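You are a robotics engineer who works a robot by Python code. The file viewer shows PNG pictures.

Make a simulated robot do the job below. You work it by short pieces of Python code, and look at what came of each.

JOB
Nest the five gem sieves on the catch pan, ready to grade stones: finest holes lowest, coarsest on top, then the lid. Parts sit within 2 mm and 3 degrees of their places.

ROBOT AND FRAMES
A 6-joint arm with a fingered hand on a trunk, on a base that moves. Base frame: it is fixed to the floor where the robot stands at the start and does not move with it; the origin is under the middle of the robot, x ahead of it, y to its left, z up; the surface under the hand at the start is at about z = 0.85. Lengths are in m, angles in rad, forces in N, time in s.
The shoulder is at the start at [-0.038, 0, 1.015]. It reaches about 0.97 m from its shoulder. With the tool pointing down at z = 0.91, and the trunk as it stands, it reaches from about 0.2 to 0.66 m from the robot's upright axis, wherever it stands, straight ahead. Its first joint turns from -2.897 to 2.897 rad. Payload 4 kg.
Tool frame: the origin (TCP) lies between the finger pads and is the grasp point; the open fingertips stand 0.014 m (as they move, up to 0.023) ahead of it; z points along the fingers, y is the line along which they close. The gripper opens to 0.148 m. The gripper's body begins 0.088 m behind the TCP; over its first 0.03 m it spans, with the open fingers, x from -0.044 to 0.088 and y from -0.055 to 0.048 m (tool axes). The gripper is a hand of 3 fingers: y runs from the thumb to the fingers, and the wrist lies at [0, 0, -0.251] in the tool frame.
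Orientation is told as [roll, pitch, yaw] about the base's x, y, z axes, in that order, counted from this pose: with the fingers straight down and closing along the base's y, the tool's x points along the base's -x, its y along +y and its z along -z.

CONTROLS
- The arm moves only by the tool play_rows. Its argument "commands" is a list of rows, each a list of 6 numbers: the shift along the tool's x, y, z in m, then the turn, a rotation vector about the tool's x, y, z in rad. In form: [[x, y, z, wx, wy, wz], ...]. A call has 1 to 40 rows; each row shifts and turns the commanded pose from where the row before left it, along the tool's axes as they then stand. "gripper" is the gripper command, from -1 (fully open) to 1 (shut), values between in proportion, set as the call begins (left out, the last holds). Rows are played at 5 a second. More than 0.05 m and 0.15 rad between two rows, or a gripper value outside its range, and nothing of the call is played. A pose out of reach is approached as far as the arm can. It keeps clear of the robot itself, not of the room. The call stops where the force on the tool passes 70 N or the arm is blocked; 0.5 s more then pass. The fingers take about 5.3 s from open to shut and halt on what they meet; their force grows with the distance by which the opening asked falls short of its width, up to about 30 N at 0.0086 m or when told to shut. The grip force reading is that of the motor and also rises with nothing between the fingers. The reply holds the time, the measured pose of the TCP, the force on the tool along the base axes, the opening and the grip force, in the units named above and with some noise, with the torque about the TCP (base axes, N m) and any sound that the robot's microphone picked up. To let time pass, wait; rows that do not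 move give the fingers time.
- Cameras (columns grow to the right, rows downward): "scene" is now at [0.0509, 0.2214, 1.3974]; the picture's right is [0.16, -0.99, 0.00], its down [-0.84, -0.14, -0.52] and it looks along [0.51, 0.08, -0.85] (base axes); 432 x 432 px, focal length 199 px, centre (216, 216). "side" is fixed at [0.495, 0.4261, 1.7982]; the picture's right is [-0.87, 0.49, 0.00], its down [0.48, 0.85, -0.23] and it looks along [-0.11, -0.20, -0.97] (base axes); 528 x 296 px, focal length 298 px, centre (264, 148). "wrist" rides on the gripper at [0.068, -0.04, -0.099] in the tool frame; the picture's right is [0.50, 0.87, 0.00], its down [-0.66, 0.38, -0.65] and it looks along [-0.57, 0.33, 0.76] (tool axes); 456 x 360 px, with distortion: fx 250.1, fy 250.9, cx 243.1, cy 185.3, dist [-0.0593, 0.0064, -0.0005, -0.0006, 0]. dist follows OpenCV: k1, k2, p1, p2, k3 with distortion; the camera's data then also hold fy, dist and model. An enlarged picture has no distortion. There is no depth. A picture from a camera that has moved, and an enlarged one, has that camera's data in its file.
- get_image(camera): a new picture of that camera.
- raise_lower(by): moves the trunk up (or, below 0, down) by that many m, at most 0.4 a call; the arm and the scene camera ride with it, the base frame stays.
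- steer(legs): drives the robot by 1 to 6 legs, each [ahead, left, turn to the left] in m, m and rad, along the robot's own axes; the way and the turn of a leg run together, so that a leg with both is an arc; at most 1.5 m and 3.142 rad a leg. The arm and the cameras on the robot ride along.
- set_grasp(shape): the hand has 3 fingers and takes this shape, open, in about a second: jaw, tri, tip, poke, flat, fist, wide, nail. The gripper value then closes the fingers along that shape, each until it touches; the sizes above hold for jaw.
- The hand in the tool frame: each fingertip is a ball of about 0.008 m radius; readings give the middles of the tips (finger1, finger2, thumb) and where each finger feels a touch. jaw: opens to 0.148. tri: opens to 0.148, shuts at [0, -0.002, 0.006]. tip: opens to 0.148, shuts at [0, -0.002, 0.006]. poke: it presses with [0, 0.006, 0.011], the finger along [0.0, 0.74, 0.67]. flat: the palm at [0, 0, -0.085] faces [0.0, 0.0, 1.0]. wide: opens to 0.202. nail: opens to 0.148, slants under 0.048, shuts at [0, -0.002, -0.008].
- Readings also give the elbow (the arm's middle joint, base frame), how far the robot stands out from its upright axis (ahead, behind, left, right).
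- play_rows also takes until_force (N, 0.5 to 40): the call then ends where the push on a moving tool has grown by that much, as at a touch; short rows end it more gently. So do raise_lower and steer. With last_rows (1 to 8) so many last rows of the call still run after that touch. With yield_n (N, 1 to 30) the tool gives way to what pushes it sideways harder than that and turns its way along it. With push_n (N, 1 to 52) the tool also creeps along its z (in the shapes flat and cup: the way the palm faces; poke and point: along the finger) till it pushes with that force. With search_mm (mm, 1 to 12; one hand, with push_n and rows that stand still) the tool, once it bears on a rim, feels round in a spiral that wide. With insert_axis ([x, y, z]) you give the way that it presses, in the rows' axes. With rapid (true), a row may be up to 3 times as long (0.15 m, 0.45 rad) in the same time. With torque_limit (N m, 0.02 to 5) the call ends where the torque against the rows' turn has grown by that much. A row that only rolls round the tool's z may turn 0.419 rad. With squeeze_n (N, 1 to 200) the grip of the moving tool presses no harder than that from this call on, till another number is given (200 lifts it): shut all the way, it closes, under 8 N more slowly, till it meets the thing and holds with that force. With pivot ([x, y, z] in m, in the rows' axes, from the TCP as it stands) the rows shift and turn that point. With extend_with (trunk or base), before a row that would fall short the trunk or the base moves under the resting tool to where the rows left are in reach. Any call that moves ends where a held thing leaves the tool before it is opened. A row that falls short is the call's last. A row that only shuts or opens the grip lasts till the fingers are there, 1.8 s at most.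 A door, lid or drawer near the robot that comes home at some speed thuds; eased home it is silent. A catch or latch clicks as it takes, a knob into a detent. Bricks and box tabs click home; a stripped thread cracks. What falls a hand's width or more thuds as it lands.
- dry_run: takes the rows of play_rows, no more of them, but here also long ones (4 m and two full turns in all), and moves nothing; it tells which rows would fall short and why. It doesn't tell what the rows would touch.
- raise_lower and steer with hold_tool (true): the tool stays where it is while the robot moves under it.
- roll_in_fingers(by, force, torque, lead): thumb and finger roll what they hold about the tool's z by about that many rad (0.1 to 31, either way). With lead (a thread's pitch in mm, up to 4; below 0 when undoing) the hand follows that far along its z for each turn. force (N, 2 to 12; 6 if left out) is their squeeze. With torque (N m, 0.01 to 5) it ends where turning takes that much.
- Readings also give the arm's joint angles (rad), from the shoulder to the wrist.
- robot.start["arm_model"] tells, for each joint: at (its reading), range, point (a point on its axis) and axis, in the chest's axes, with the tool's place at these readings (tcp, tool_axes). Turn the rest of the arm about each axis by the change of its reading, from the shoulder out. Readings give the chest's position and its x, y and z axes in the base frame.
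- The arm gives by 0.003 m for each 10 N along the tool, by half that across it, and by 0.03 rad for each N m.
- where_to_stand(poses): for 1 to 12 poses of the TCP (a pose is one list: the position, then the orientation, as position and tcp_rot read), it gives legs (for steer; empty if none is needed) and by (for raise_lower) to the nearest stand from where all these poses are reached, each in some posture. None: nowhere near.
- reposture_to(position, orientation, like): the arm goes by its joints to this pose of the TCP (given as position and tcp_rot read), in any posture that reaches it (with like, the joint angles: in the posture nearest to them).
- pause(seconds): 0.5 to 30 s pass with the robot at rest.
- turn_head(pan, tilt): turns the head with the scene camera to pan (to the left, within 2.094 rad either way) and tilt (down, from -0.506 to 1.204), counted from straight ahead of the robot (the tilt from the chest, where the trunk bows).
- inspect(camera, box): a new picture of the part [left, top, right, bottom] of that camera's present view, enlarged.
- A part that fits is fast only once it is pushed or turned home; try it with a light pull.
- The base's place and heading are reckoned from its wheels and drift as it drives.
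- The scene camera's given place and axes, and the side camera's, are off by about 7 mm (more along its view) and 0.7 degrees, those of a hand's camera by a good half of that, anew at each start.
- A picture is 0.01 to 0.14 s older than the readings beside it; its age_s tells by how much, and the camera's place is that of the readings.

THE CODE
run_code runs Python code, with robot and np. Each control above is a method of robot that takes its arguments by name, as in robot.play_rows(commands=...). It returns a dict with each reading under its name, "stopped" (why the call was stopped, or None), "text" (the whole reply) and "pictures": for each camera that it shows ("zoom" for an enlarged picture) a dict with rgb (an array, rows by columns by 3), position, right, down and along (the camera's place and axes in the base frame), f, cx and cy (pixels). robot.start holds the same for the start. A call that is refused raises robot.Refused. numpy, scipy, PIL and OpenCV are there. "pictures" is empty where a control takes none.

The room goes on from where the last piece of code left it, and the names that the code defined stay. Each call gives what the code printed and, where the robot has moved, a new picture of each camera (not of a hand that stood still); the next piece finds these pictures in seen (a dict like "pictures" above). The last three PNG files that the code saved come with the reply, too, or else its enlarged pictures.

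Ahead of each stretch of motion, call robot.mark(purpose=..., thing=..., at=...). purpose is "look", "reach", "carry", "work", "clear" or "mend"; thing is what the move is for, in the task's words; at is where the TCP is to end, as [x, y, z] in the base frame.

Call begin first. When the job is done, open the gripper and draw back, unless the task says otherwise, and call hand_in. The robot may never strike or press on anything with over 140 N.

Request:
begin()

```text
The code runs in /workdir/runs/start0.
time_s: 0.0
position: [0.3282, 0.1071, 1.1681]
tcp_rot: [0.001, 0.001, 0.0]
force: [1.0, -0.8, 0.1]
wrist_torque: [0.01, 0.01, -0.02]
width: 0.148
gripper_force: 0.0
shape: jaw
fingertips: [[0.0707, 0.0409, 0.0063], [-0.0714, 0.041, 0.0058], [0.0005, -0.0819, 0.0063]]
joint angles: [-0.36, -0.188, 0.0, 1.602, -0.068, 1.548, -1.216]
elbow: [0.0022, -0.0123, 1.3894]
trunk travel left (down, up): [-0.165, 0.152]
robot x, y, heading: [-0.0009, 0.0042, -0.004]
stands out: [0.411, 0.314, 0.339, 0.26]
chest position: [-0.0672, 0.0004, 1.0211]
chest axes: [[0.9816, 0.0, -0.1909], [0.0, 1.0, 0.0], [0.1909, 0.0, 0.9816]]
head pan, tilt: [0.159, 1.026]
at 0 s; pictures: scene, wrist, side
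```

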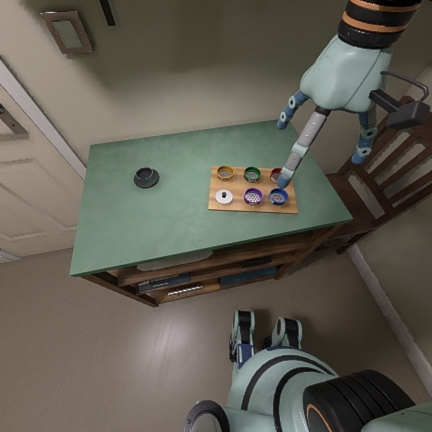

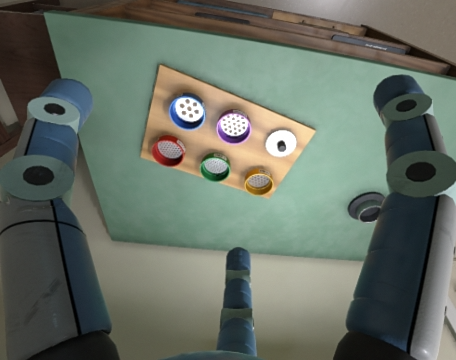

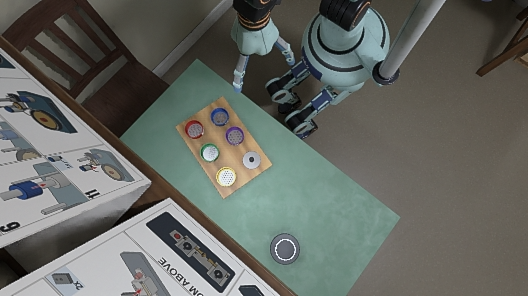

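```python
import json
from PIL import Image
print(robot.start.keys())
for k,v in robot.start.items():
    if k not in ('pictures','text'): print(k, v)
for k,v in robot.start['pictures'].items():
    print(k, {a:b for a,b in v.items() if a!='rgb'})
def zoom(cam, box, name=None):
    r = robot.inspect(camera=cam, box=box)
    p = r['pictures']['zoom']
    print(p['rgb'].shape, {a:b for a,b in p.items() if a!='rgb'})
    if name: Image.fromarray(p['rgb']).save(name)
    return p
zw = zoom('wrist',[135,70,325,220],'zw.png')
zs = zoom('scene',[200,150,300,220],'zs.png')
zd = zoom('side',[170,90,280,200],'zd.png')
```

```text
dict_keys(['stopped', 'text', 'time_s', 'position', 'tcp_rot', 'force', 'wrist_torque', 'width', 'gripper_force', 'shape', 'fingertips', 'joint angles', 'elbow', 'trunk travel left (down, up)', 'robot x, y, heading', 'stands out', 'chest position', 'chest axes', 'head pan, tilt', 'pictures', 'arm_model'])
stopped None
time_s 0.0
position [0.3282, 0.1071, 1.1681]
tcp_rot [0.001, 0.001, 0.0]
force [1.0, -0.8, 0.1]
wrist_torque [0.01, 0.01, -0.02]
width 0.148
gripper_force 0.0
shape jaw
fingertips [[0.0707, 0.0409, 0.0063], [-0.0714, 0.041, 0.0058], [0.0005, -0.0819, 0.0063]]
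joint angles [-0.36, -0.188, 0.0, 1.602, -0.068, 1.548, -1.216]
elbow [0.0022, -0.0123, 1.3894]
trunk travel left (down, up) [-0.165, 0.152]
robot x, y, heading [-0.0009, 0.0042, -0.004]
stands out [0.411, 0.314, 0.339, 0.26]
chest position [-0.0672, 0.0004, 1.0211]
chest axes [[0.9816, 0.0, -0.1909], [0.0, 1.0, 0.0], [0.1909, 0.0, 0.9816]]
head pan, tilt [0.159, 1.026]
arm_model {'at': [-0.35971, -0.18867, 0.0, 1.60204, -0.0672, 1.54828, -1.21562], 'range': [[-2.86234, 2.86234], [-1.46608, 2.05949], [0.0, 0.0], [0.03491, 2.56563], [-2.86234, 2.86234], [-2.00713, 2.00713], [-3.00197, 3.00197]], 'point': [[0.03, 0.0, -0.1675], [0.03, 0.0, 0.0], [0.0103, -0.0074, 0.1103], [-0.0008, -0.0116, 0.3749], [0.0959, 0.0248, 0.4298], [0.3131, 0.1065, 0.4666], [0.3265, 0.1064, 0.3979]], 'axis': [[0.0, 0.0, -1.0], [-0.3519, 0.936, 0.0], [0.0, 0.0, 0.0], [-0.3519, 0.936, 0.0], [0.9244, 0.3476, 0.1568], [-0.3413, 0.9376, -0.0664], [0.1908, 0.0, -0.9816]], 'slides': [False, False, False, False, False, False, False], 'tcp': [0.3609, 0.1064, 0.2206], 'tool_axes': [[-0.9816, 0.0, -0.1908], [0.0, 1.0, 0.0], [0.1908, 0.0, -0.9816]]}
scene {'position': array([0.0509, 0.2214, 1.3974]), 'right': array([ 0.1585, -0.9874,  0.    ]), 'down': array([-0.8442, -0.1355, -0.5186]), 'along': array([ 0.5121,  0.0822, -0.855 ]), 'f': 199.1, 'cx': 216.0, 'cy': 216.0, 'age_s': 0.034}
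wrist {'position': array([0.2601, 0.0669, 1.2683]), 'right': array([-0.5018,  0.865 ,  0.0011]), 'down': array([0.6538, 0.3784, 0.6552]), 'along': array([ 0.5664,  0.3295, -0.7555]), 'f': 250.1, 'cx': 243.1, 'cy': 185.3, 'fy': 250.9, 'dist': array([-0.0593,  0.0064, -0.0005, -0.0006,  0.    ]), 'model': 'radial', 'age_s': 0.054}
side {'position': array([0.495 , 0.4261, 1.7982]), 'right': array([-0.8712,  0.4909,  0.    ]), 'down': array([ 0.478 ,  0.8482, -0.2281]), 'along': array([-0.112 , -0.1987, -0.9736]), 'f': 297.7, 'cx': 264.0, 'cy': 148.0, 'age_s': 0.086}
(360, 456, 3) {'position': array([0.2601, 0.0669, 1.2683]), 'right': array([-0.5018,  0.865 ,  0.0011]), 'down': array([0.6538, 0.3784, 0.6552]), 'along': array([ 0.5664,  0.3295, -0.7555]), 'f': 587.6, 'cx': 259.6, 'cy': 276.7, 'age_s': 0.054}
(432, 432, 3) {'position': array([0.0509, 0.2214, 1.3974]), 'right': array([ 0.1585, -0.9874,  0.    ]), 'down': array([-0.8442, -0.1355, -0.5186]), 'along': array([ 0.5121,  0.0822, -0.855 ]), 'f': 860.3, 'cx': 69.1, 'cy': 349.9, 'age_s': 0.034}
(296, 528, 3) {'position': array([0.495 , 0.4261, 1.7982]), 'right': array([-0.8712,  0.4909,  0.    ]), 'down': array([ 0.478 ,  0.8482, -0.2281]), 'along': array([-0.112 , -0.1987, -0.9736]), 'f': 801.0, 'cx': 368.9, 'cy': 156.1, 'age_s': 0.086}
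at 0 s; pictures: zw.png, zs.png, zd.png
```

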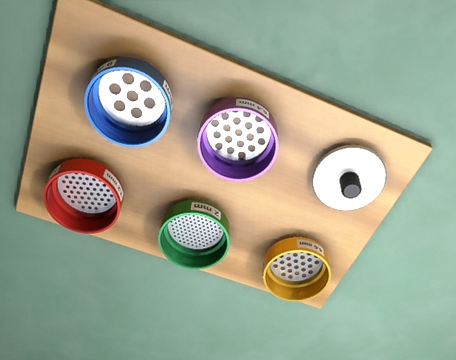

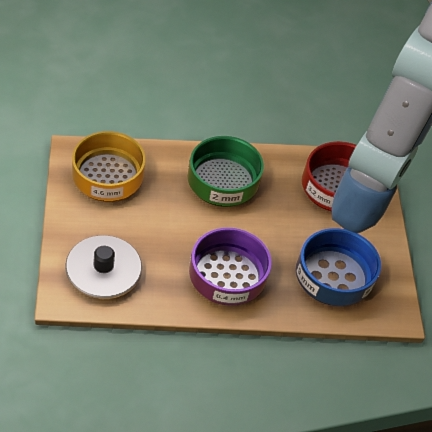

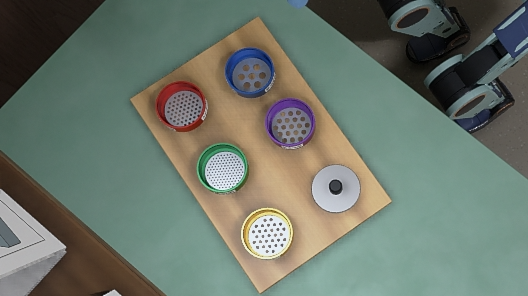

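```python
def up(p, name, k=2):
    im = Image.fromarray(p['rgb']); im = im.resize((im.width*k, im.height*k), Image.LANCZOS); im.save(name)
z1 = zoom('scene',[126,157,166,197]); up(z1,'a.png')
z2 = zoom('side',[250,229,321,269]); up(z2,'b.png')
z3 = zoom('wrist',[335,180,405,235]); up(z3,'c.png')
```

```text
(432, 432, 3) {'position': array([0.0509, 0.2214, 1.3974]), 'right': array([ 0.1585, -0.9874,  0.    ]), 'down': array([-0.8442, -0.1355, -0.5186]), 'along': array([ 0.5121,  0.0822, -0.855 ]), 'f': 2150.8, 'cx': 972.0, 'cy': 637.2, 'age_s': 0.034}
(296, 528, 3) {'position': array([0.495 , 0.4261, 1.7982]), 'right': array([-0.8712,  0.4909,  0.    ]), 'down': array([ 0.478 ,  0.8482, -0.2281]), 'along': array([-0.112 , -0.1987, -0.9736]), 'f': 2202.9, 'cx': 104.9, 'cy': -599.4, 'age_s': 0.086}
(360, 456, 3) {'position': array([0.2601, 0.0669, 1.2683]), 'right': array([-0.5018,  0.865 ,  0.0011]), 'down': array([0.6538, 0.3784, 0.6552]), 'along': array([ 0.5664,  0.3295, -0.7555]), 'f': 1540.4, 'cx': -571.1, 'cy': 38.8, 'age_s': 0.054}
at 0 s; pictures: a.png, b.png, c.png
```

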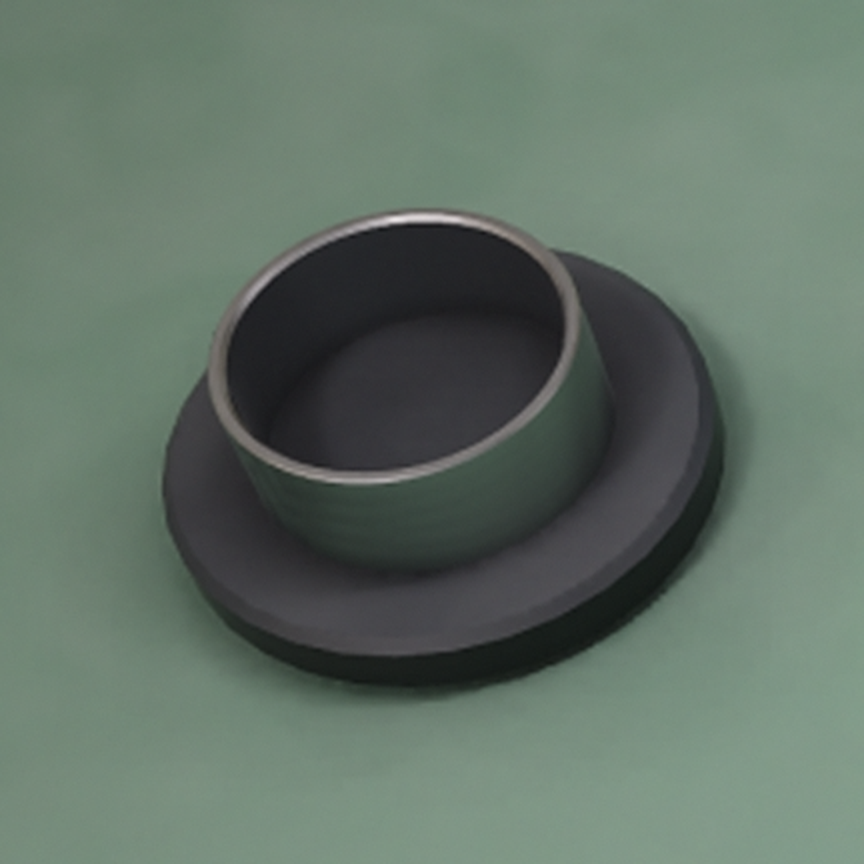

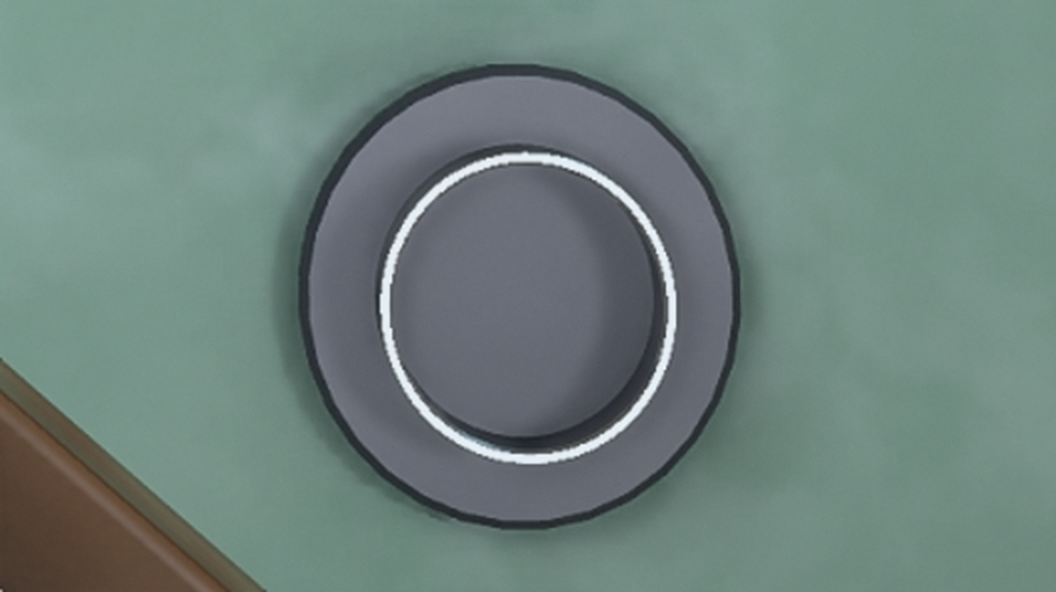

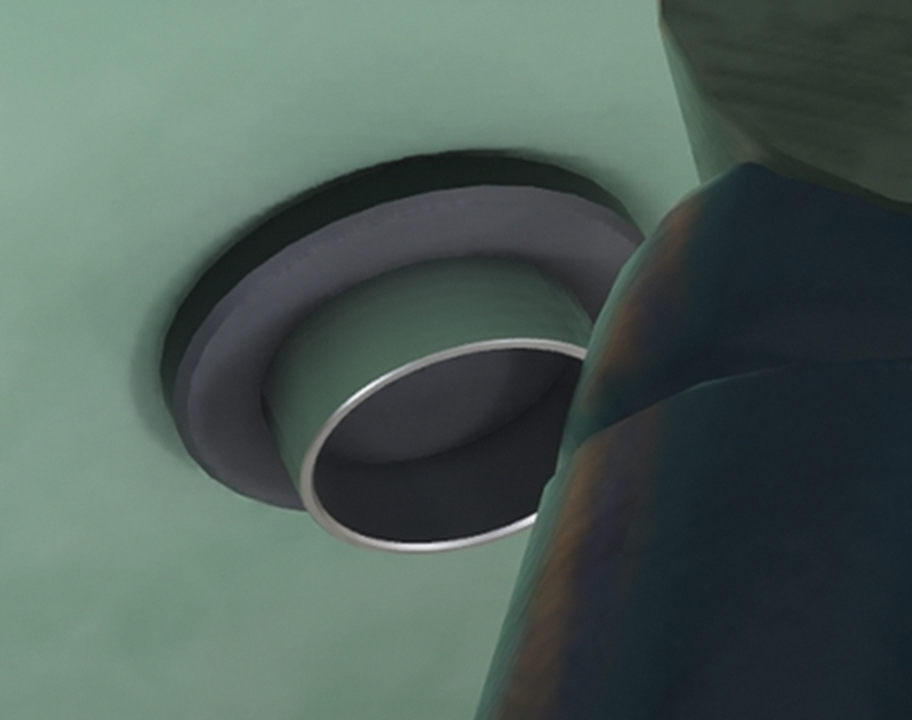

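```python
def zoom(cam, box):
    r = robot.inspect(camera=cam, box=box)
    return r['pictures']['zoom']
def mosaic(ps, name, cols=3, k=1):
    ims=[p['rgb'] if isinstance(p,dict) else p for p in ps]
    h=max(i.shape[0] for i in ims); w=max(i.shape[1] for i in ims)
    rows=(len(ims)+cols-1)//cols
    M=np.zeros((rows*h,cols*w,3),np.uint8)
    for n,i in enumerate(ims):
        M[(n//cols)*h:(n//cols)*h+i.shape[0],(n%cols)*w:(n%cols)*w+i.shape[1]]=i
    im=Image.fromarray(M)
    if k!=1: im=im.resize((int(im.width*k),int(im.height*k)),Image.LANCZOS)
    im.save(name)
names=['yellow','green','red','lid','purple','blue']
cs={'yellow':(225.3,173.5),'green':(252.3,174.5),'red':(278,176),'lid':(224,197),'purple':(253.5,197),'blue':(278.5,197)}
cw={'yellow':(259,181),'green':(215.5,167),'red':(168.5,150.5),'lid':(281,143),'purple':(234,126),'blue':(187,111)}
cd={'yellow':(226,177),'green':(210,152.5),'red':(194.5,130),'lid':(251.5,160),'purple':(235,136),'blue':(220,117)}
ZS={n:zoom('scene',[c[0]-18,c[1]-18,c[0]+18,c[1]+18]) for n,c in cs.items()}
ZW={n:zoom('wrist',[c[0]-30,c[1]-24,c[0]+30,c[1]+24]) for n,c in cw.items()}
ZD={n:zoom('side',[c[0]-25,c[1]-14,c[0]+25,c[1]+14]) for n,c in cd.items()}
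ZS['pan']=z1; ZD['pan']=z2; ZW['pan']=z3
mosaic([ZS[n] for n in names],'a.png')
mosaic([ZW[n] for n in names],'b.png')
mosaic([ZD[n] for n in names],'c.png')
print(ZS['green']['f'],ZW['green']['f'],ZD['green']['f'])
```

```text
2389.7 1870.9 3143.5
at 0 s; pictures: a.png, b.png, c.png
```

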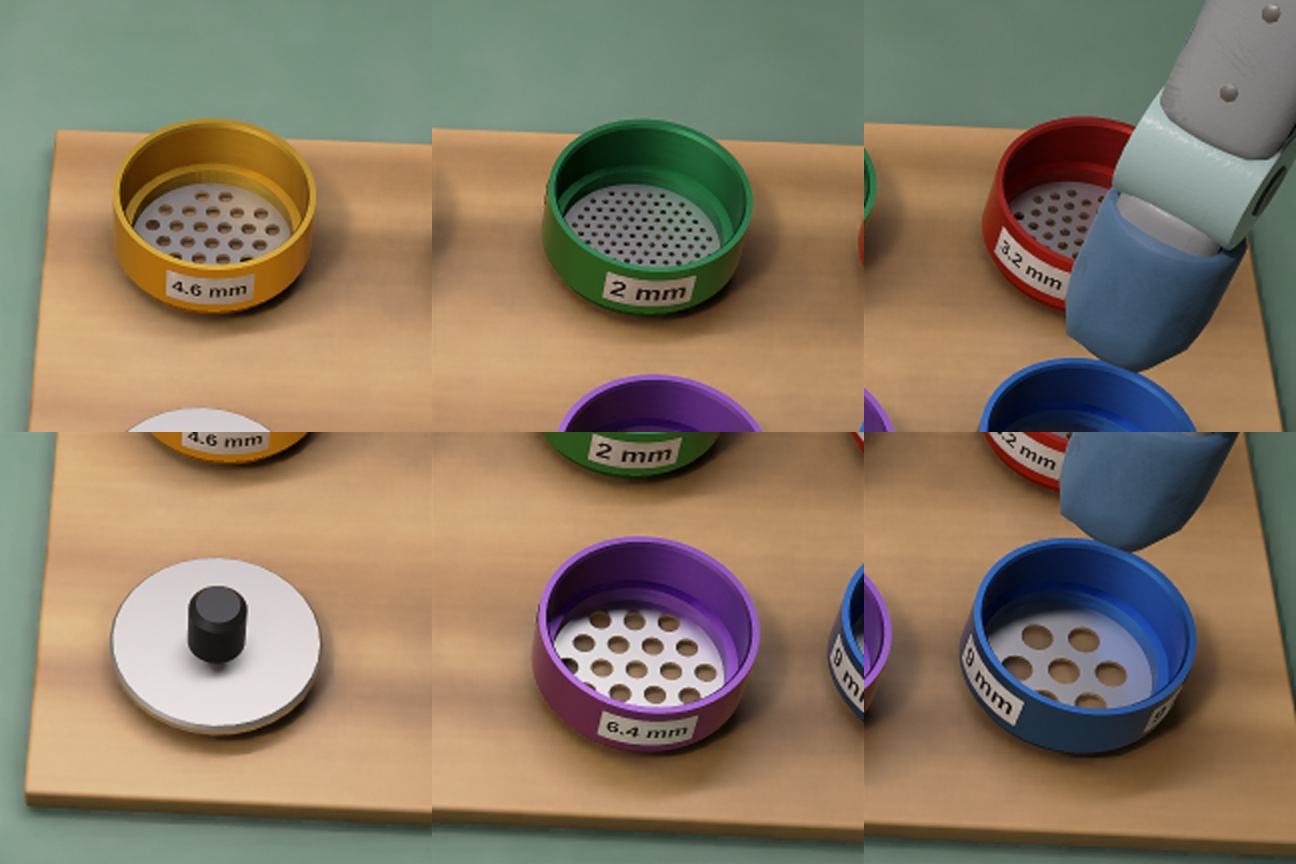

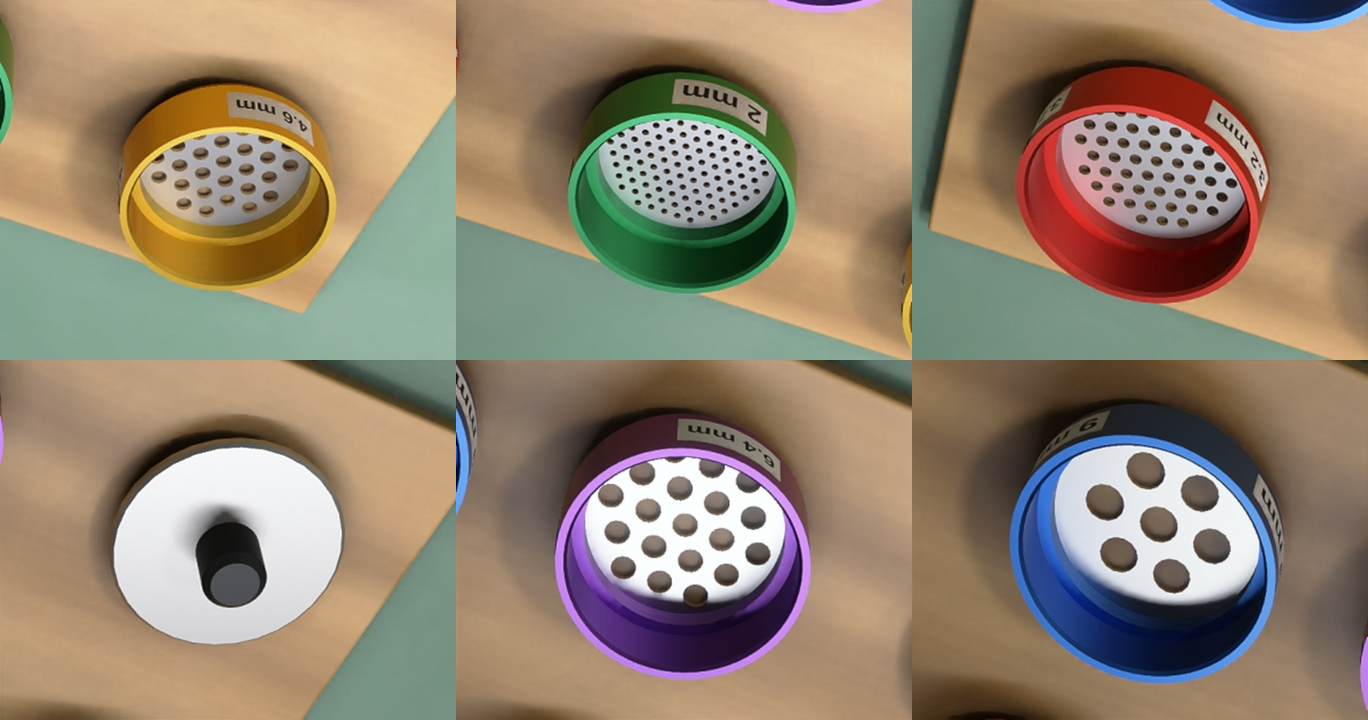

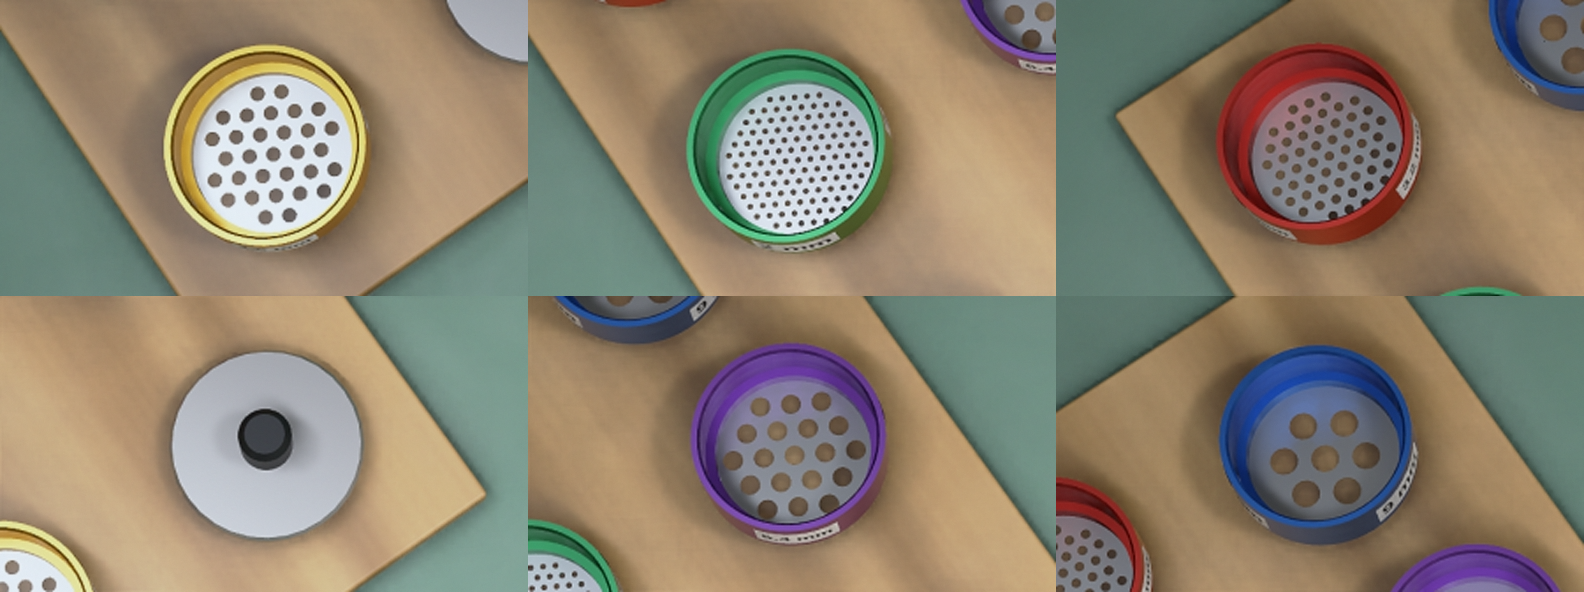

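```python
from scipy.optimize import least_squares
from scipy.spatial.transform import Rotation as Rot
from scipy import ndimage as ndi
import cv2
np.set_printoptions(precision=4, suppress=True, linewidth=150)
def camR(p): return np.array([p['right'],p['down'],p['along']]).T
def ray(p,u,v):
    d=camR(p)@np.array([(u-p['cx'])/p['f'],(v-p['cy'])/p.get('fy',p['f']),1.]); return np.array(p['position']),d/np.linalg.norm(d)
def proj(p,X):
    q=(np.atleast_2d(X)-p['position'])@camR(p)
    x=q[:,0]/q[:,2]; y=q[:,1]/q[:,2]
    if 'dist' in p:
        k1,k2,p1,p2,k3=p['dist']; r2=x*x+y*y; s=1+k1*r2+k2*r2**2
        x,y=x*s+2*p1*x*y+p2*(r2+2*x*x), y*s+p1*(r2+2*y*y)+2*p2*x*y
    return np.c_[p['cx']+p['f']*x,p['cy']+p.get('fy',p['f'])*y]
def onz(p,u,v,z):
    o,d=ray(p,u,v); return o+d*(z-o[2])/d[2]
def tri(rs):
    A=sum(np.eye(3)-np.outer(d,d) for o,d in rs); b=sum((np.eye(3)-np.outer(d,d))@o for o,d in rs)
    X=np.linalg.solve(A,b); return X,[np.linalg.norm(np.cross(X-o,d)) for o,d in rs]
ps={'yellow':(214.5,194.5),'green':(217,195.5),'purple':(217.5,193),'blue':(220.5,195),'lid':(216,210.5),'pan':(197.5,173)}
pw={'yellow':(228,209.5),'green':(226,203),'red':(226.5,204),'purple':(227,204),'blue':(231,199),'lid':(228.5,185.5)}
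pd={'yellow':(265,145.5),'green':(257.5,146),'red':(258.5,136.5),'lid':(266.5,148),'purple':(261,141),'blue':(260,140.5),'pan':(264,154)}
P0={}
for n in names+['pan']:
    rs=[ray(Z[n],*q[n]) for Z,q in ((ZS,ps),(ZW,pw),(ZD,pd)) if n in q]
    X,e=tri(rs); P0[n]=X; print(n,X,np.array(e))
    print('   ', [onz(Z[n],*q[n],X[2])[:2] for Z,q in ((ZS,ps),(ZW,pw),(ZD,pd)) if n in q])
print(np.linalg.norm(onz(ZD['yellow'],164,145.5,P0['yellow'][2])-onz(ZD['yellow'],366,145.5,P0['yellow'][2])))
print(np.linalg.norm(onz(ZD['pan'],190,154,P0['pan'][2])-onz(ZD['pan'],338.5,154,P0['pan'][2])))
```

```text
yellow [0.5354 0.264  0.8857] [0.0048 0.0046 0.0024]
    [array([0.5401, 0.2676]), array([0.53  , 0.2613]), array([0.5364, 0.2618])]
green [0.5455 0.1702 0.8857] [0.0051 0.0045 0.0024]
    [array([0.55 , 0.174]), array([0.5404, 0.1678]), array([0.5461, 0.1678])]
red [0.5538 0.0751 0.8815] [0.0014 0.0014]
    [array([0.5528, 0.0762]), array([0.5545, 0.0738])]
lid [0.4402 0.2538 0.8704] [0.0054 0.005  0.0023]
    [array([0.4446, 0.2579]), array([0.4353, 0.2506]), array([0.4413, 0.2517])]
purple [0.4503 0.1599 0.8854] [0.0051 0.0046 0.0019]
    [array([0.4543, 0.1638]), array([0.446, 0.157]), array([0.4508, 0.158 ])]
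blue [0.4628 0.0798 0.8855] [0.0051 0.0044 0.0019]
    [array([0.4664, 0.0837]), array([0.4588, 0.0772]), array([0.4632, 0.0778])]
pan [0.4843 0.5368 0.8929] [0.0018 0.0018]
    [array([0.4835, 0.5385]), array([0.4851, 0.5353])]
0.05889123198710522
0.05803161692073893
at 0 s; pictures: none, as the robot has not moved
```

```python
S0=robot.start['pictures']
for uv in [(70,275),(352,220),(90,145),(290,120)]: print(onz(S0['scene'],*uv,0.85))
for uv in [(198,59),(400,217)]: print(onz(S0['side'],*uv,0.85))
f1=zoom('scene',[265,70,395,200]); f2=zoom('side',[205,15,335,100]); 
up(f1,'a.png'); up(f2,'b.png')
poses=[[0.554,0.075,0.88,0,0,0],[0.5455,0.17,0.88,0,0,-0.4],[0.463,0.08,0.88,0,0,0],[0.535,0.264,0.88,0,0,0],[0.484,0.537,0.90,0,0,0],[0.484,0.537,1.07,0,0,0]]
r=robot.where_to_stand(poses=poses); print(r['text'])
```

```text
[0.13   0.6372 0.85  ]
[ 0.4326 -0.1549  0.85  ]
[0.6332 0.8385 0.85  ]
[0.9359 0.0228 0.85  ]
[ 0.4303 -0.1615  0.85  ]
[0.1262 0.6313 0.85  ]
legs: [[0.0, 0.15, 0.0]]
by: 0.1
at 0 s; pictures: scene, wrist, side, a.png, b.png
```

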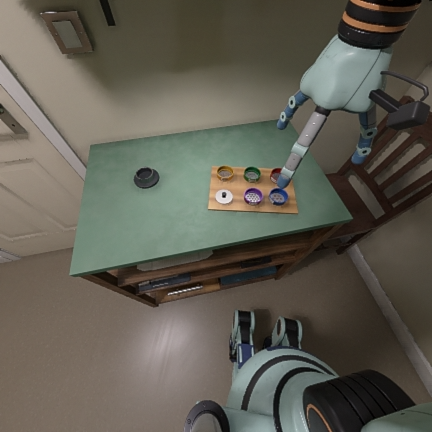

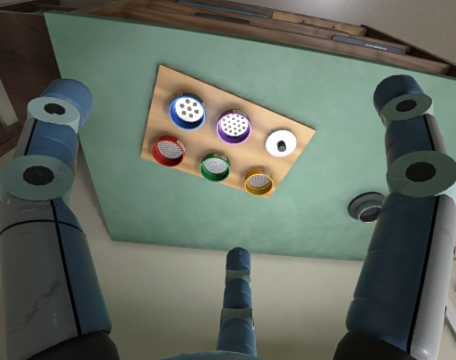

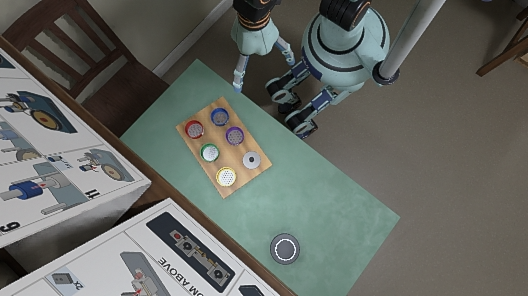

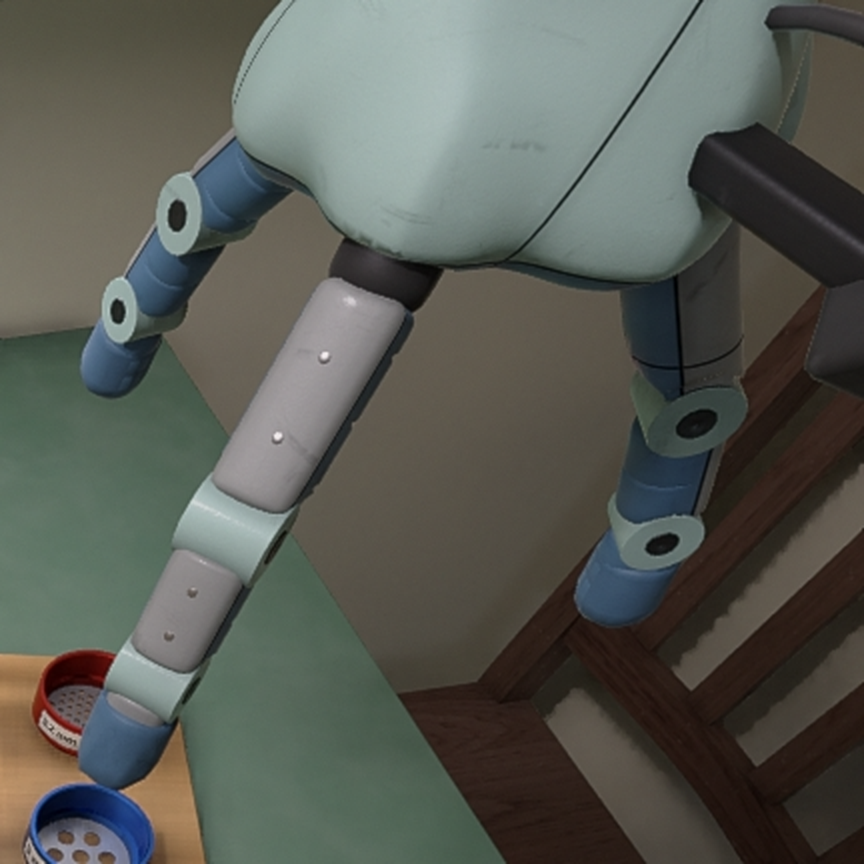

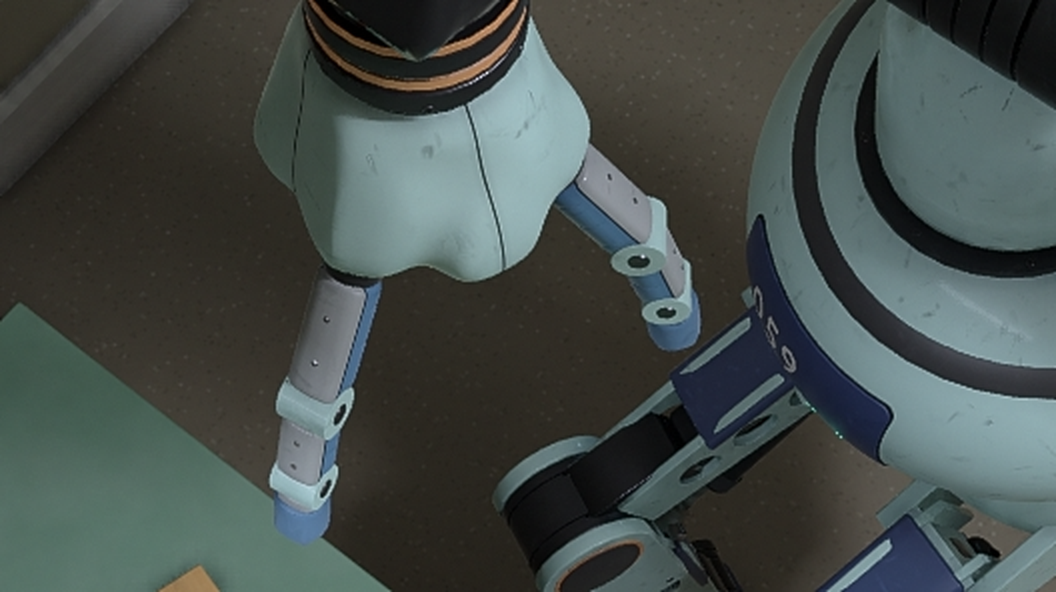

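```python
k1=zoom('scene',[200,270,330,400]); k2=zoom('side',[240,55,400,145])
up(k1,'a.png'); up(k2,'b.png')
AM=robot.start['arm_model']
def fk(q):
    R=np.eye(3); t=np.zeros(3)
    for i in range(7):
        a=np.array(AM['axis'][i]); 
        if not a.any(): continue
        Ri=Rot.from_rotvec(a/np.linalg.norm(a)*(q[i]-AM['at'][i])).as_matrix(); p=np.array(AM['point'][i])
        t=t+R@(p-Ri@p); R=R@Ri
    return R@np.array(AM['tcp'])+t, R@np.array(AM['tool_axes']).T
R0=np.diag([-1.,1,-1])
def Rtool(rpy): return Rot.from_euler('xyz',rpy).as_matrix()@R0
def ik(P,R,cp,cR,q0):
    def f(x):
        q=np.insert(x,2,0); p,r=fk(q)
        return np.r_[cp+cR@p-P, 0.3*Rot.from_matrix(cR@r@R.T).as_rotvec()]
    rg=np.delete(np.array(AM['range']),2,0)
    s=least_squares(f,np.delete(q0,2),bounds=(rg[:,0],rg[:,1])); return np.insert(s.x,2,0),np.linalg.norm(s.fun)
cp=np.array(robot.start['chest position']); cR=np.array(robot.start['chest axes']).T
p,r=fk(robot.start['joint angles']); print(cp+cR@p, cR@r)
for bx,by,h,dz in [(0,0.15,0,0.1),(-0.01,0.19,0.36,0.12),(0,0.2,0.36,0.12)]:
    Rz=Rot.from_euler('z',h).as_matrix()
    c2=Rz@cp+[bx,by,dz]; r2=Rz@cR
    print(bx,by,h,dz)
    for P in poses:
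        print('  ',P,*ik(np.array(P[:3]),Rtool(P[3:]),c2,r2,np.array(robot.start['joint angles'])))
```

```text
[0.3294 0.1068 1.1685] [[-1.     -0.0007 -0.0001]
 [-0.0007  1.     -0.0008]
 [ 0.0001 -0.0008 -1.    ]]
0 0.15 0 0.1
   [0.554, 0.075, 0.88, 0, 0, 0] [ 0.1295  0.6784  0.      1.4155  0.0326  0.8574 -1.7193] 2.1798522489601413e-09
   [0.5455, 0.17, 0.88, 0, 0, -0.4] [-0.0345  0.6473  0.      1.4774 -0.009   0.825  -1.1307] 7.518425322439304e-11
   [0.463, 0.08, 0.88, 0, 0, 0] [ 0.1429  0.4921  0.      1.8063  0.0447  0.6535 -1.7465] 3.8745937773145516e-10
   [0.535, 0.264, 0.88, 0, 0, 0] [-0.2005  0.6517  0.      1.4758 -0.0518  0.8264 -1.3387] 4.9051668072261214e-11
   [0.484, 0.537, 0.9, 0, 0, 0] [-0.6531  0.8259  0.      1.1214 -0.1345  1.045  -0.8588] 3.1331194127657066e-10
   [0.484, 0.537, 1.07, 0, 0, 0] [-0.6854  0.6796  0.      0.9036 -0.1227  1.4101 -0.8748] 1.0451228106890557e-08
-0.01 0.19 0.36 0.12
   [0.554, 0.075, 0.88, 0, 0, 0] [ 0.5358  0.7634  0.      1.3586  0.1292  0.8579 -1.8232] 1.3658698831589933e-08
   [0.5455, 0.17, 0.88, 0, 0, -0.4] [ 0.3776  0.7107  0.      1.443   0.0972  0.8113 -1.249 ] 7.190361084927523e-10
   [0.463, 0.08, 0.88, 0, 0, 0] [ 0.5558  0.5791  0.      1.7602  0.1682  0.6453 -1.8931] 3.065978588524392e-11
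   [0.535, 0.264, 0.88, 0, 0, 0] [ 0.2147  0.6928  0.      1.4624  0.0567  0.7995 -1.4612] 3.4691517731571005e-10
   [0.484, 0.537, 0.9, 0, 0, 0] [-0.2425  0.7945  0.      1.1819 -0.0553  0.9793 -0.9417] 6.5243688357334865e-12
   [0.484, 0.537, 1.07, 0, 0, 0] [-0.2556  0.617   0.      1.0138 -0.0498  1.3251 -0.9475] 8.592350006836127e-12
0 0.2 0.36 0.12
   [0.554, 0.075, 0.88, 0, 0, 0] [ 0.5552  0.7464  0.      1.3991  0.1359  0.8369 -1.849 ] 2.7230001927604444e-09
   [0.5455, 0.17, 0.88, 0, 0, -0.4] [ 0.3952  0.6905  0.      1.4892  0.1039  0.7871 -1.2729] 1.215695057654466e-10
   [0.463, 0.08, 0.88, 0, 0, 0] [ 0.5789  0.5675  0.      1.7909  0.1783  0.6294 -1.9258] 1.5211220737201124e-10
   [0.535, 0.264, 0.88, 0, 0, 0] [ 0.2295  0.6689  0.      1.5149  0.0623  0.7716 -1.4809] 4.187633180165043e-11
   [0.484, 0.537, 0.9, 0, 0, 0] [-0.2382  0.7562  0.      1.2612 -0.0559  0.9381 -0.9437] 8.529257663431322e-14
   [0.484, 0.537, 1.07, 0, 0, 0] [-0.2514  0.5682  0.      1.1034 -0.0495  1.2841 -0.9498] 4.4172025589817474e-08
at 0 s; pictures: a.png, b.png
```

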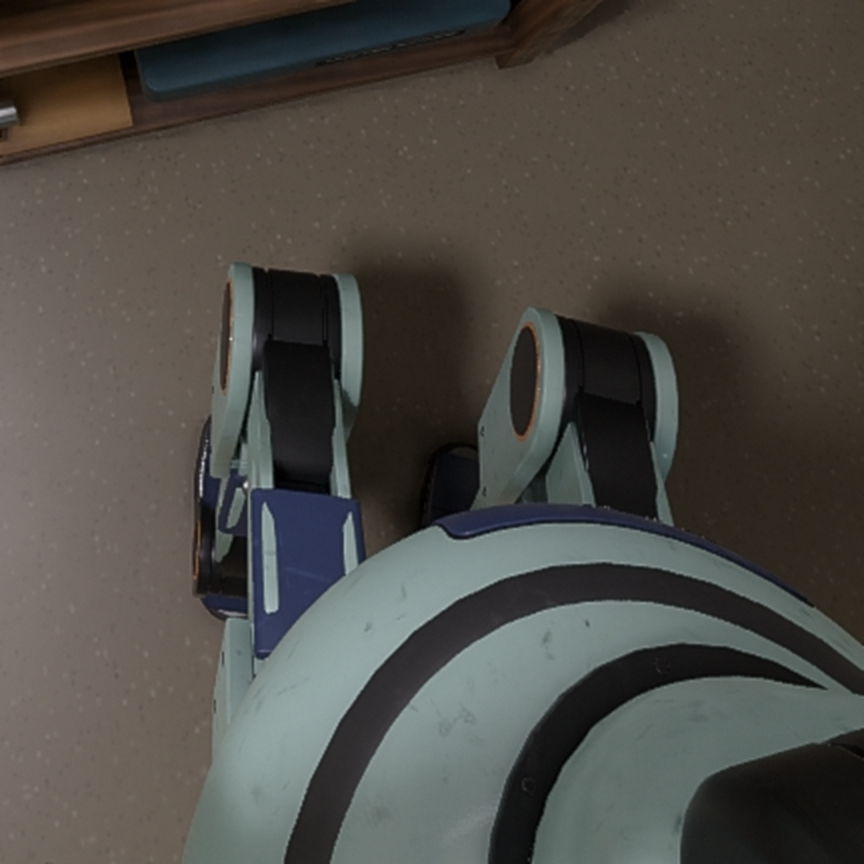

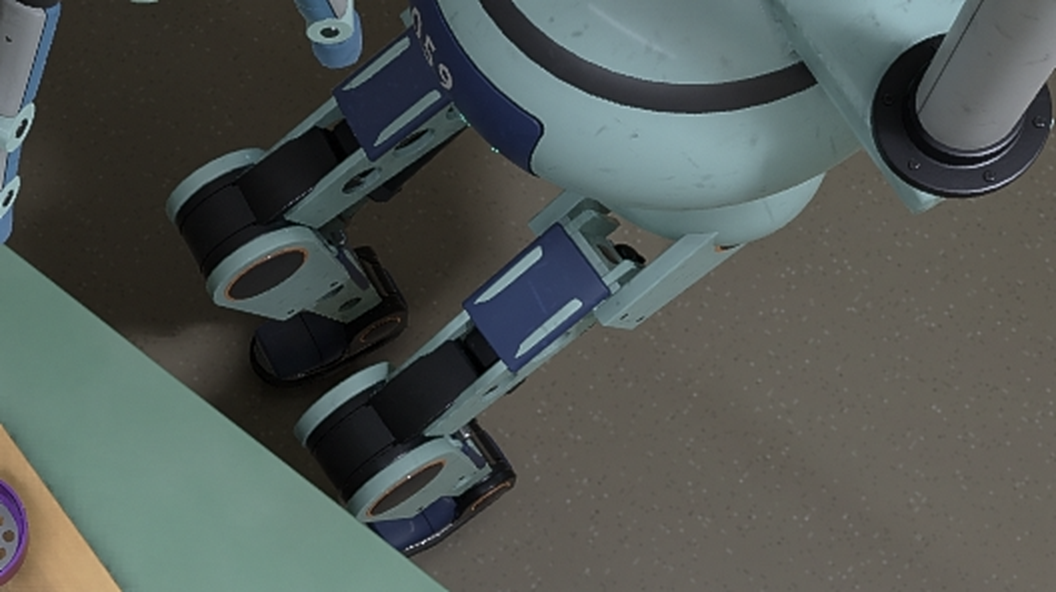

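```python
KL,e=tri([ray(k1,227/2,333/2),ray(k2,407/2,488/2)]); print(KL,e)
KR,e=tri([ray(k1,524/2,382/2),ray(k2,267/2,274/2)]); print(KR,e)
print(onz(k2,297/2,435/2,KL[2]),onz(k2,350/2,510/2,KL[2]),onz(k2,166/2,210/2,KR[2]),onz(k1,240/2,263/2,KL[2]))
n=np.array([0.934,0.356,0])
for uv in [(0,165),(497,57),(500,68)]:
    X=onz(k1,uv[0]/2,uv[1]/2,0); print(X,X@n)
print(onz(k2,250/2,350/2,0.02))
```

```text
[0.127  0.1504 0.401 ] [np.float64(0.0015750651803188283), np.float64(0.0015750651803188515)]
[ 0.1302 -0.0493  0.3929] [np.float64(0.003002258720735622), np.float64(0.0030022587207355453)]
[0.1779 0.073  0.401 ] [0.1731 0.1427 0.401 ] [ 0.1721 -0.1367  0.3929] [0.1702 0.1478 0.401 ]
[0.2687 0.3637 0.    ] 0.38047028145606177
[ 0.4541 -0.1242  0.    ] 0.3798723866999168
[ 0.4433 -0.1273  0.    ] 0.36866722226410126
[ 0.0875 -0.1196  0.02  ]
at 0 s; pictures: none, as the robot has not moved
```

```python
robot.mark(purpose='look', thing='shelf above the catch pan', at=[0.328,0.107,1.168])
r=robot.turn_head(pan=-0.1, tilt=0.5); print(r['text'])
H1=robot.get_image(camera='scene')['pictures']['scene']; print({a:b for a,b in H1.items() if a!='rgb'})
up(H1,'a.png')
```

```text
time_s: 1.4
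position: [0.3282, 0.1071, 1.1681]
tcp_rot: [0.001, 0.001, 0.0]
force: [-0.6, -0.2, 0.3]
wrist_torque: [-0.01, 0.0, 0.02]
width: 0.148
gripper_force: 0.2
shape: jaw
fingertips: [[0.0707, 0.0409, 0.0063], [-0.0714, 0.041, 0.0058], [0.0005, -0.0819, 0.0063]]
joint angles: [-0.36, -0.188, 0.0, 1.602, -0.068, 1.548, -1.216]
elbow: [0.0022, -0.0123, 1.3894]
trunk travel left (down, up): [-0.165, 0.152]
robot x, y, heading: [-0.0009, 0.0042, -0.004]
stands out: [0.411, 0.314, 0.344, 0.26]
chest position: [-0.0672, 0.0004, 1.0211]
chest axes: [[0.9816, 0.0, -0.1909], [0.0, 1.0, 0.0], [0.1909, 0.0, 0.9816]]
head pan, tilt: [-0.099, 0.501]
{'position': array([0.0772, 0.2003, 1.4432]), 'right': array([-0.0986, -0.9951,  0.    ]), 'down': array([-0.4776,  0.0473, -0.8773]), 'along': array([ 0.873 , -0.0865, -0.4799]), 'f': 199.1, 'cx': 216.0, 'cy': 216.0, 'age_s': 0.055}
at 1 s; pictures: scene, wrist, side, a.png
```

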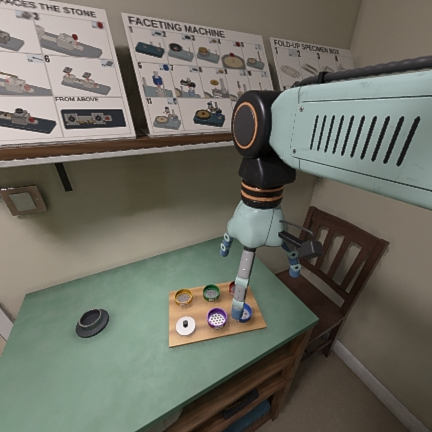

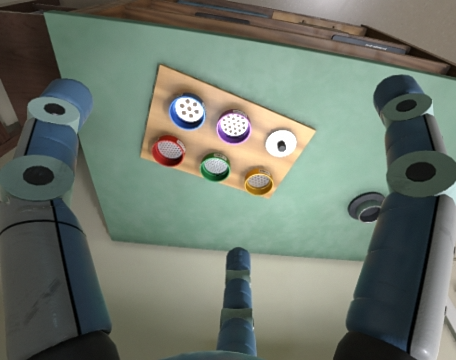

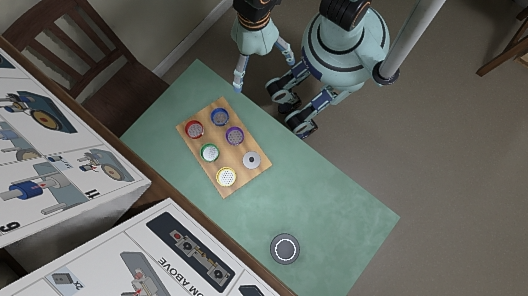

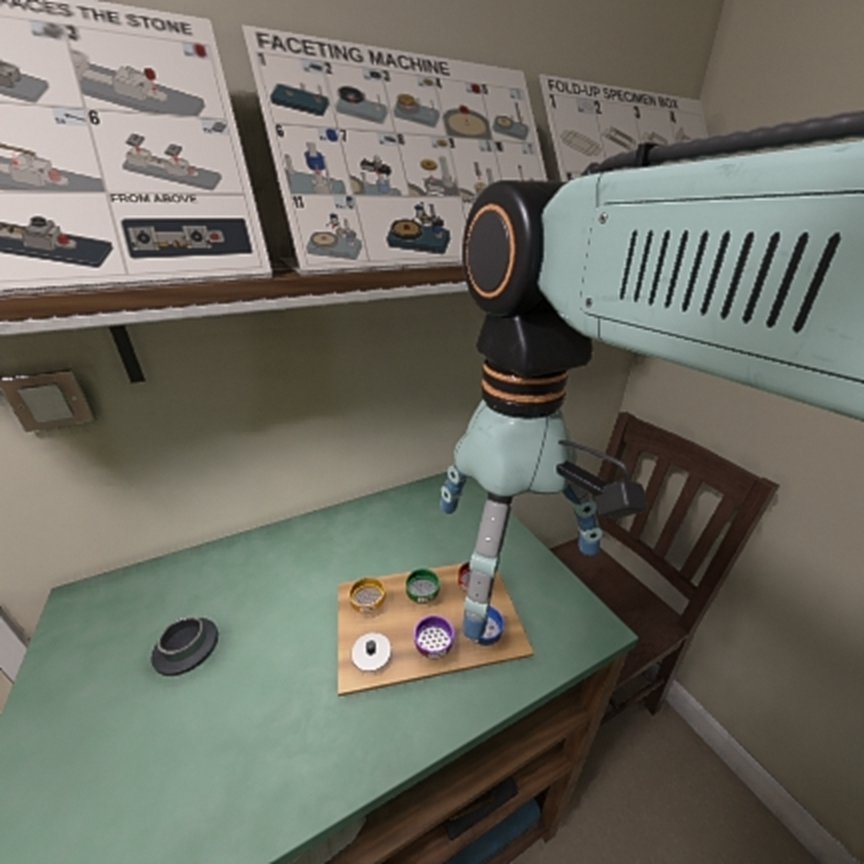

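```python
s1=zoom('scene',[100,110,172,182]); s2=zoom('side',[110,165,210,221]); s3=zoom('scene',[210,80,340,210])
up(s1,'a.png'); up(s2,'b.png'); up(s3,'c.png')
```

```text
at 1 s; pictures: a.png, b.png, c.png
```

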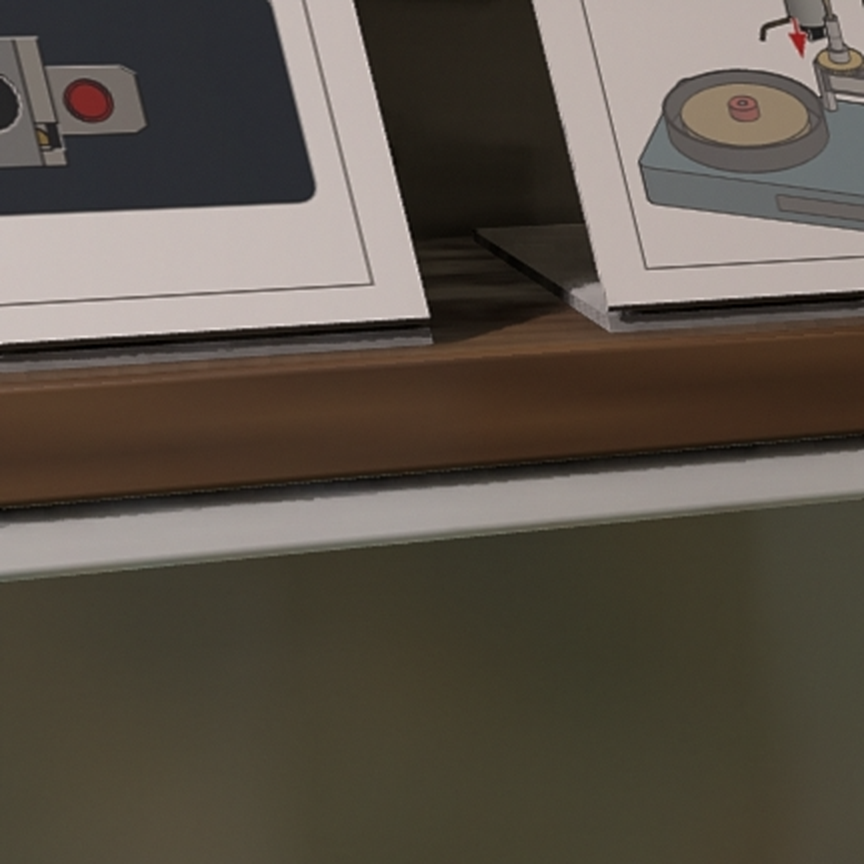

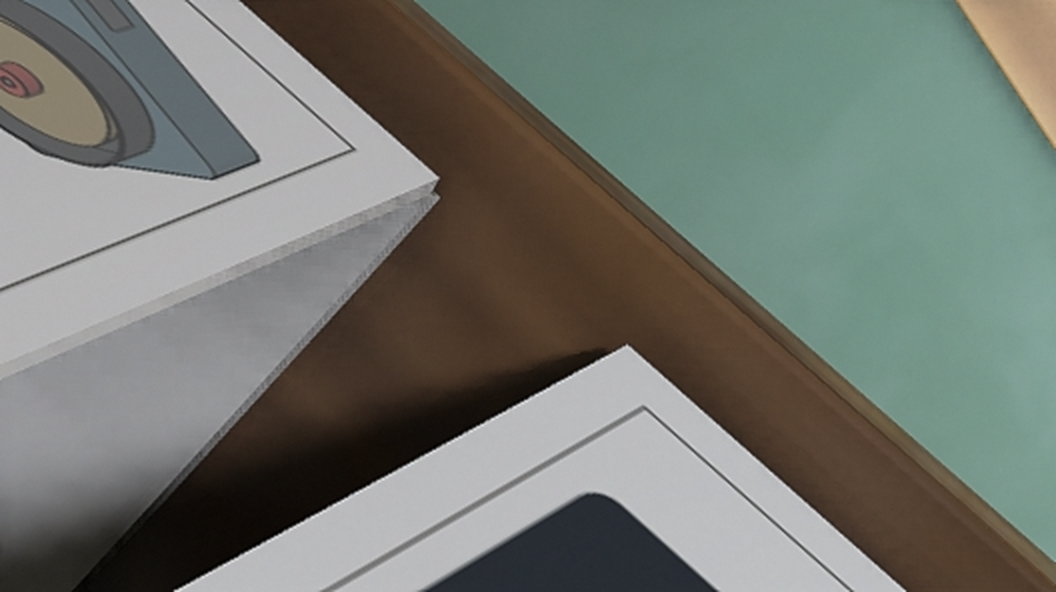

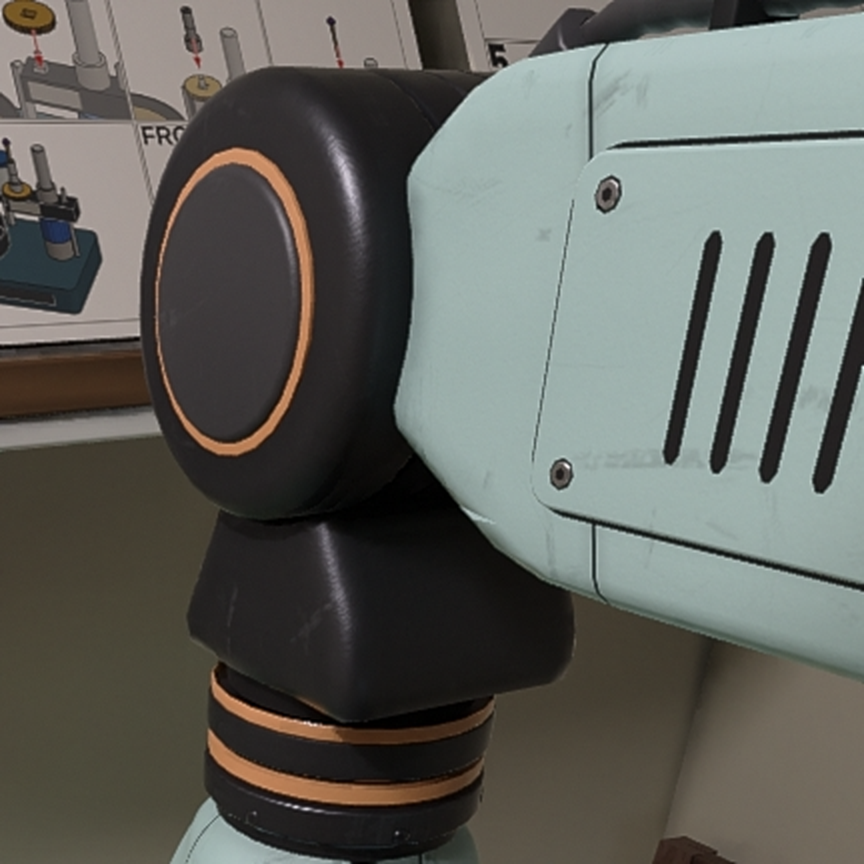

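```python
nT=np.array([0.934,0.356,0])
A,e=tri([ray(s1,430/2,318/2),ray(s2,627/2,345/2)]); print(A,e,A@nT)
B,e=tri([ray(s1,608/2,306/2),ray(s2,439/2,178/2)]); print(B,e,B@nT)
E=onz(s2,740/2,285/2,A[2]-0.04); print('edge',E,E@nT)
def onn(p,u,v,nn):
    o,d=ray(p,u,v); return o+d*(nn-o@nT)/(d@nT)
for v in (360,470,540): print(onn(s1,430/2,v/2,E@nT))
# wrist housing size
o,d1=ray(s3,275/2,68/2); o,d2=ray(s3,275/2,520/2)
W=np.array([0.3282,0.1071,1.419])+0.04*np.array([-0.34,0.94,0]); print(np.arccos(d1@d2)*np.linalg.norm(W-o)/2)
print({k:v@nT for k,v in P0.items()})
```

```text
[0.5955 0.3387 1.3824] [np.float64(0.0002684353686706428), np.float64(0.0002684353686706825)] 0.6767324561264362
[0.6077 0.3067 1.3828] [np.float64(0.0002223557762707563), np.float64(0.00022235577627082145)] 0.6767952856939332
edge [0.5874 0.3302 1.3424] 0.6661950726062824
[0.5846 0.3375 1.376 ]
[0.5833 0.341  1.3557]
[0.5824 0.3432 1.3424]
0.034075821290462556
{'yellow': np.float64(0.5940224962395587), 'green': np.float64(0.5700986804573404), 'red': np.float64(0.5439994430437357), 'lid': np.float64(0.5015300226206798), 'purple': np.float64(0.4774882500814597), 'blue': np.float64(0.46067879413017365), 'pan': np.float64(0.6434122217358593)}
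at 1 s; pictures: none, as the robot has not moved
```

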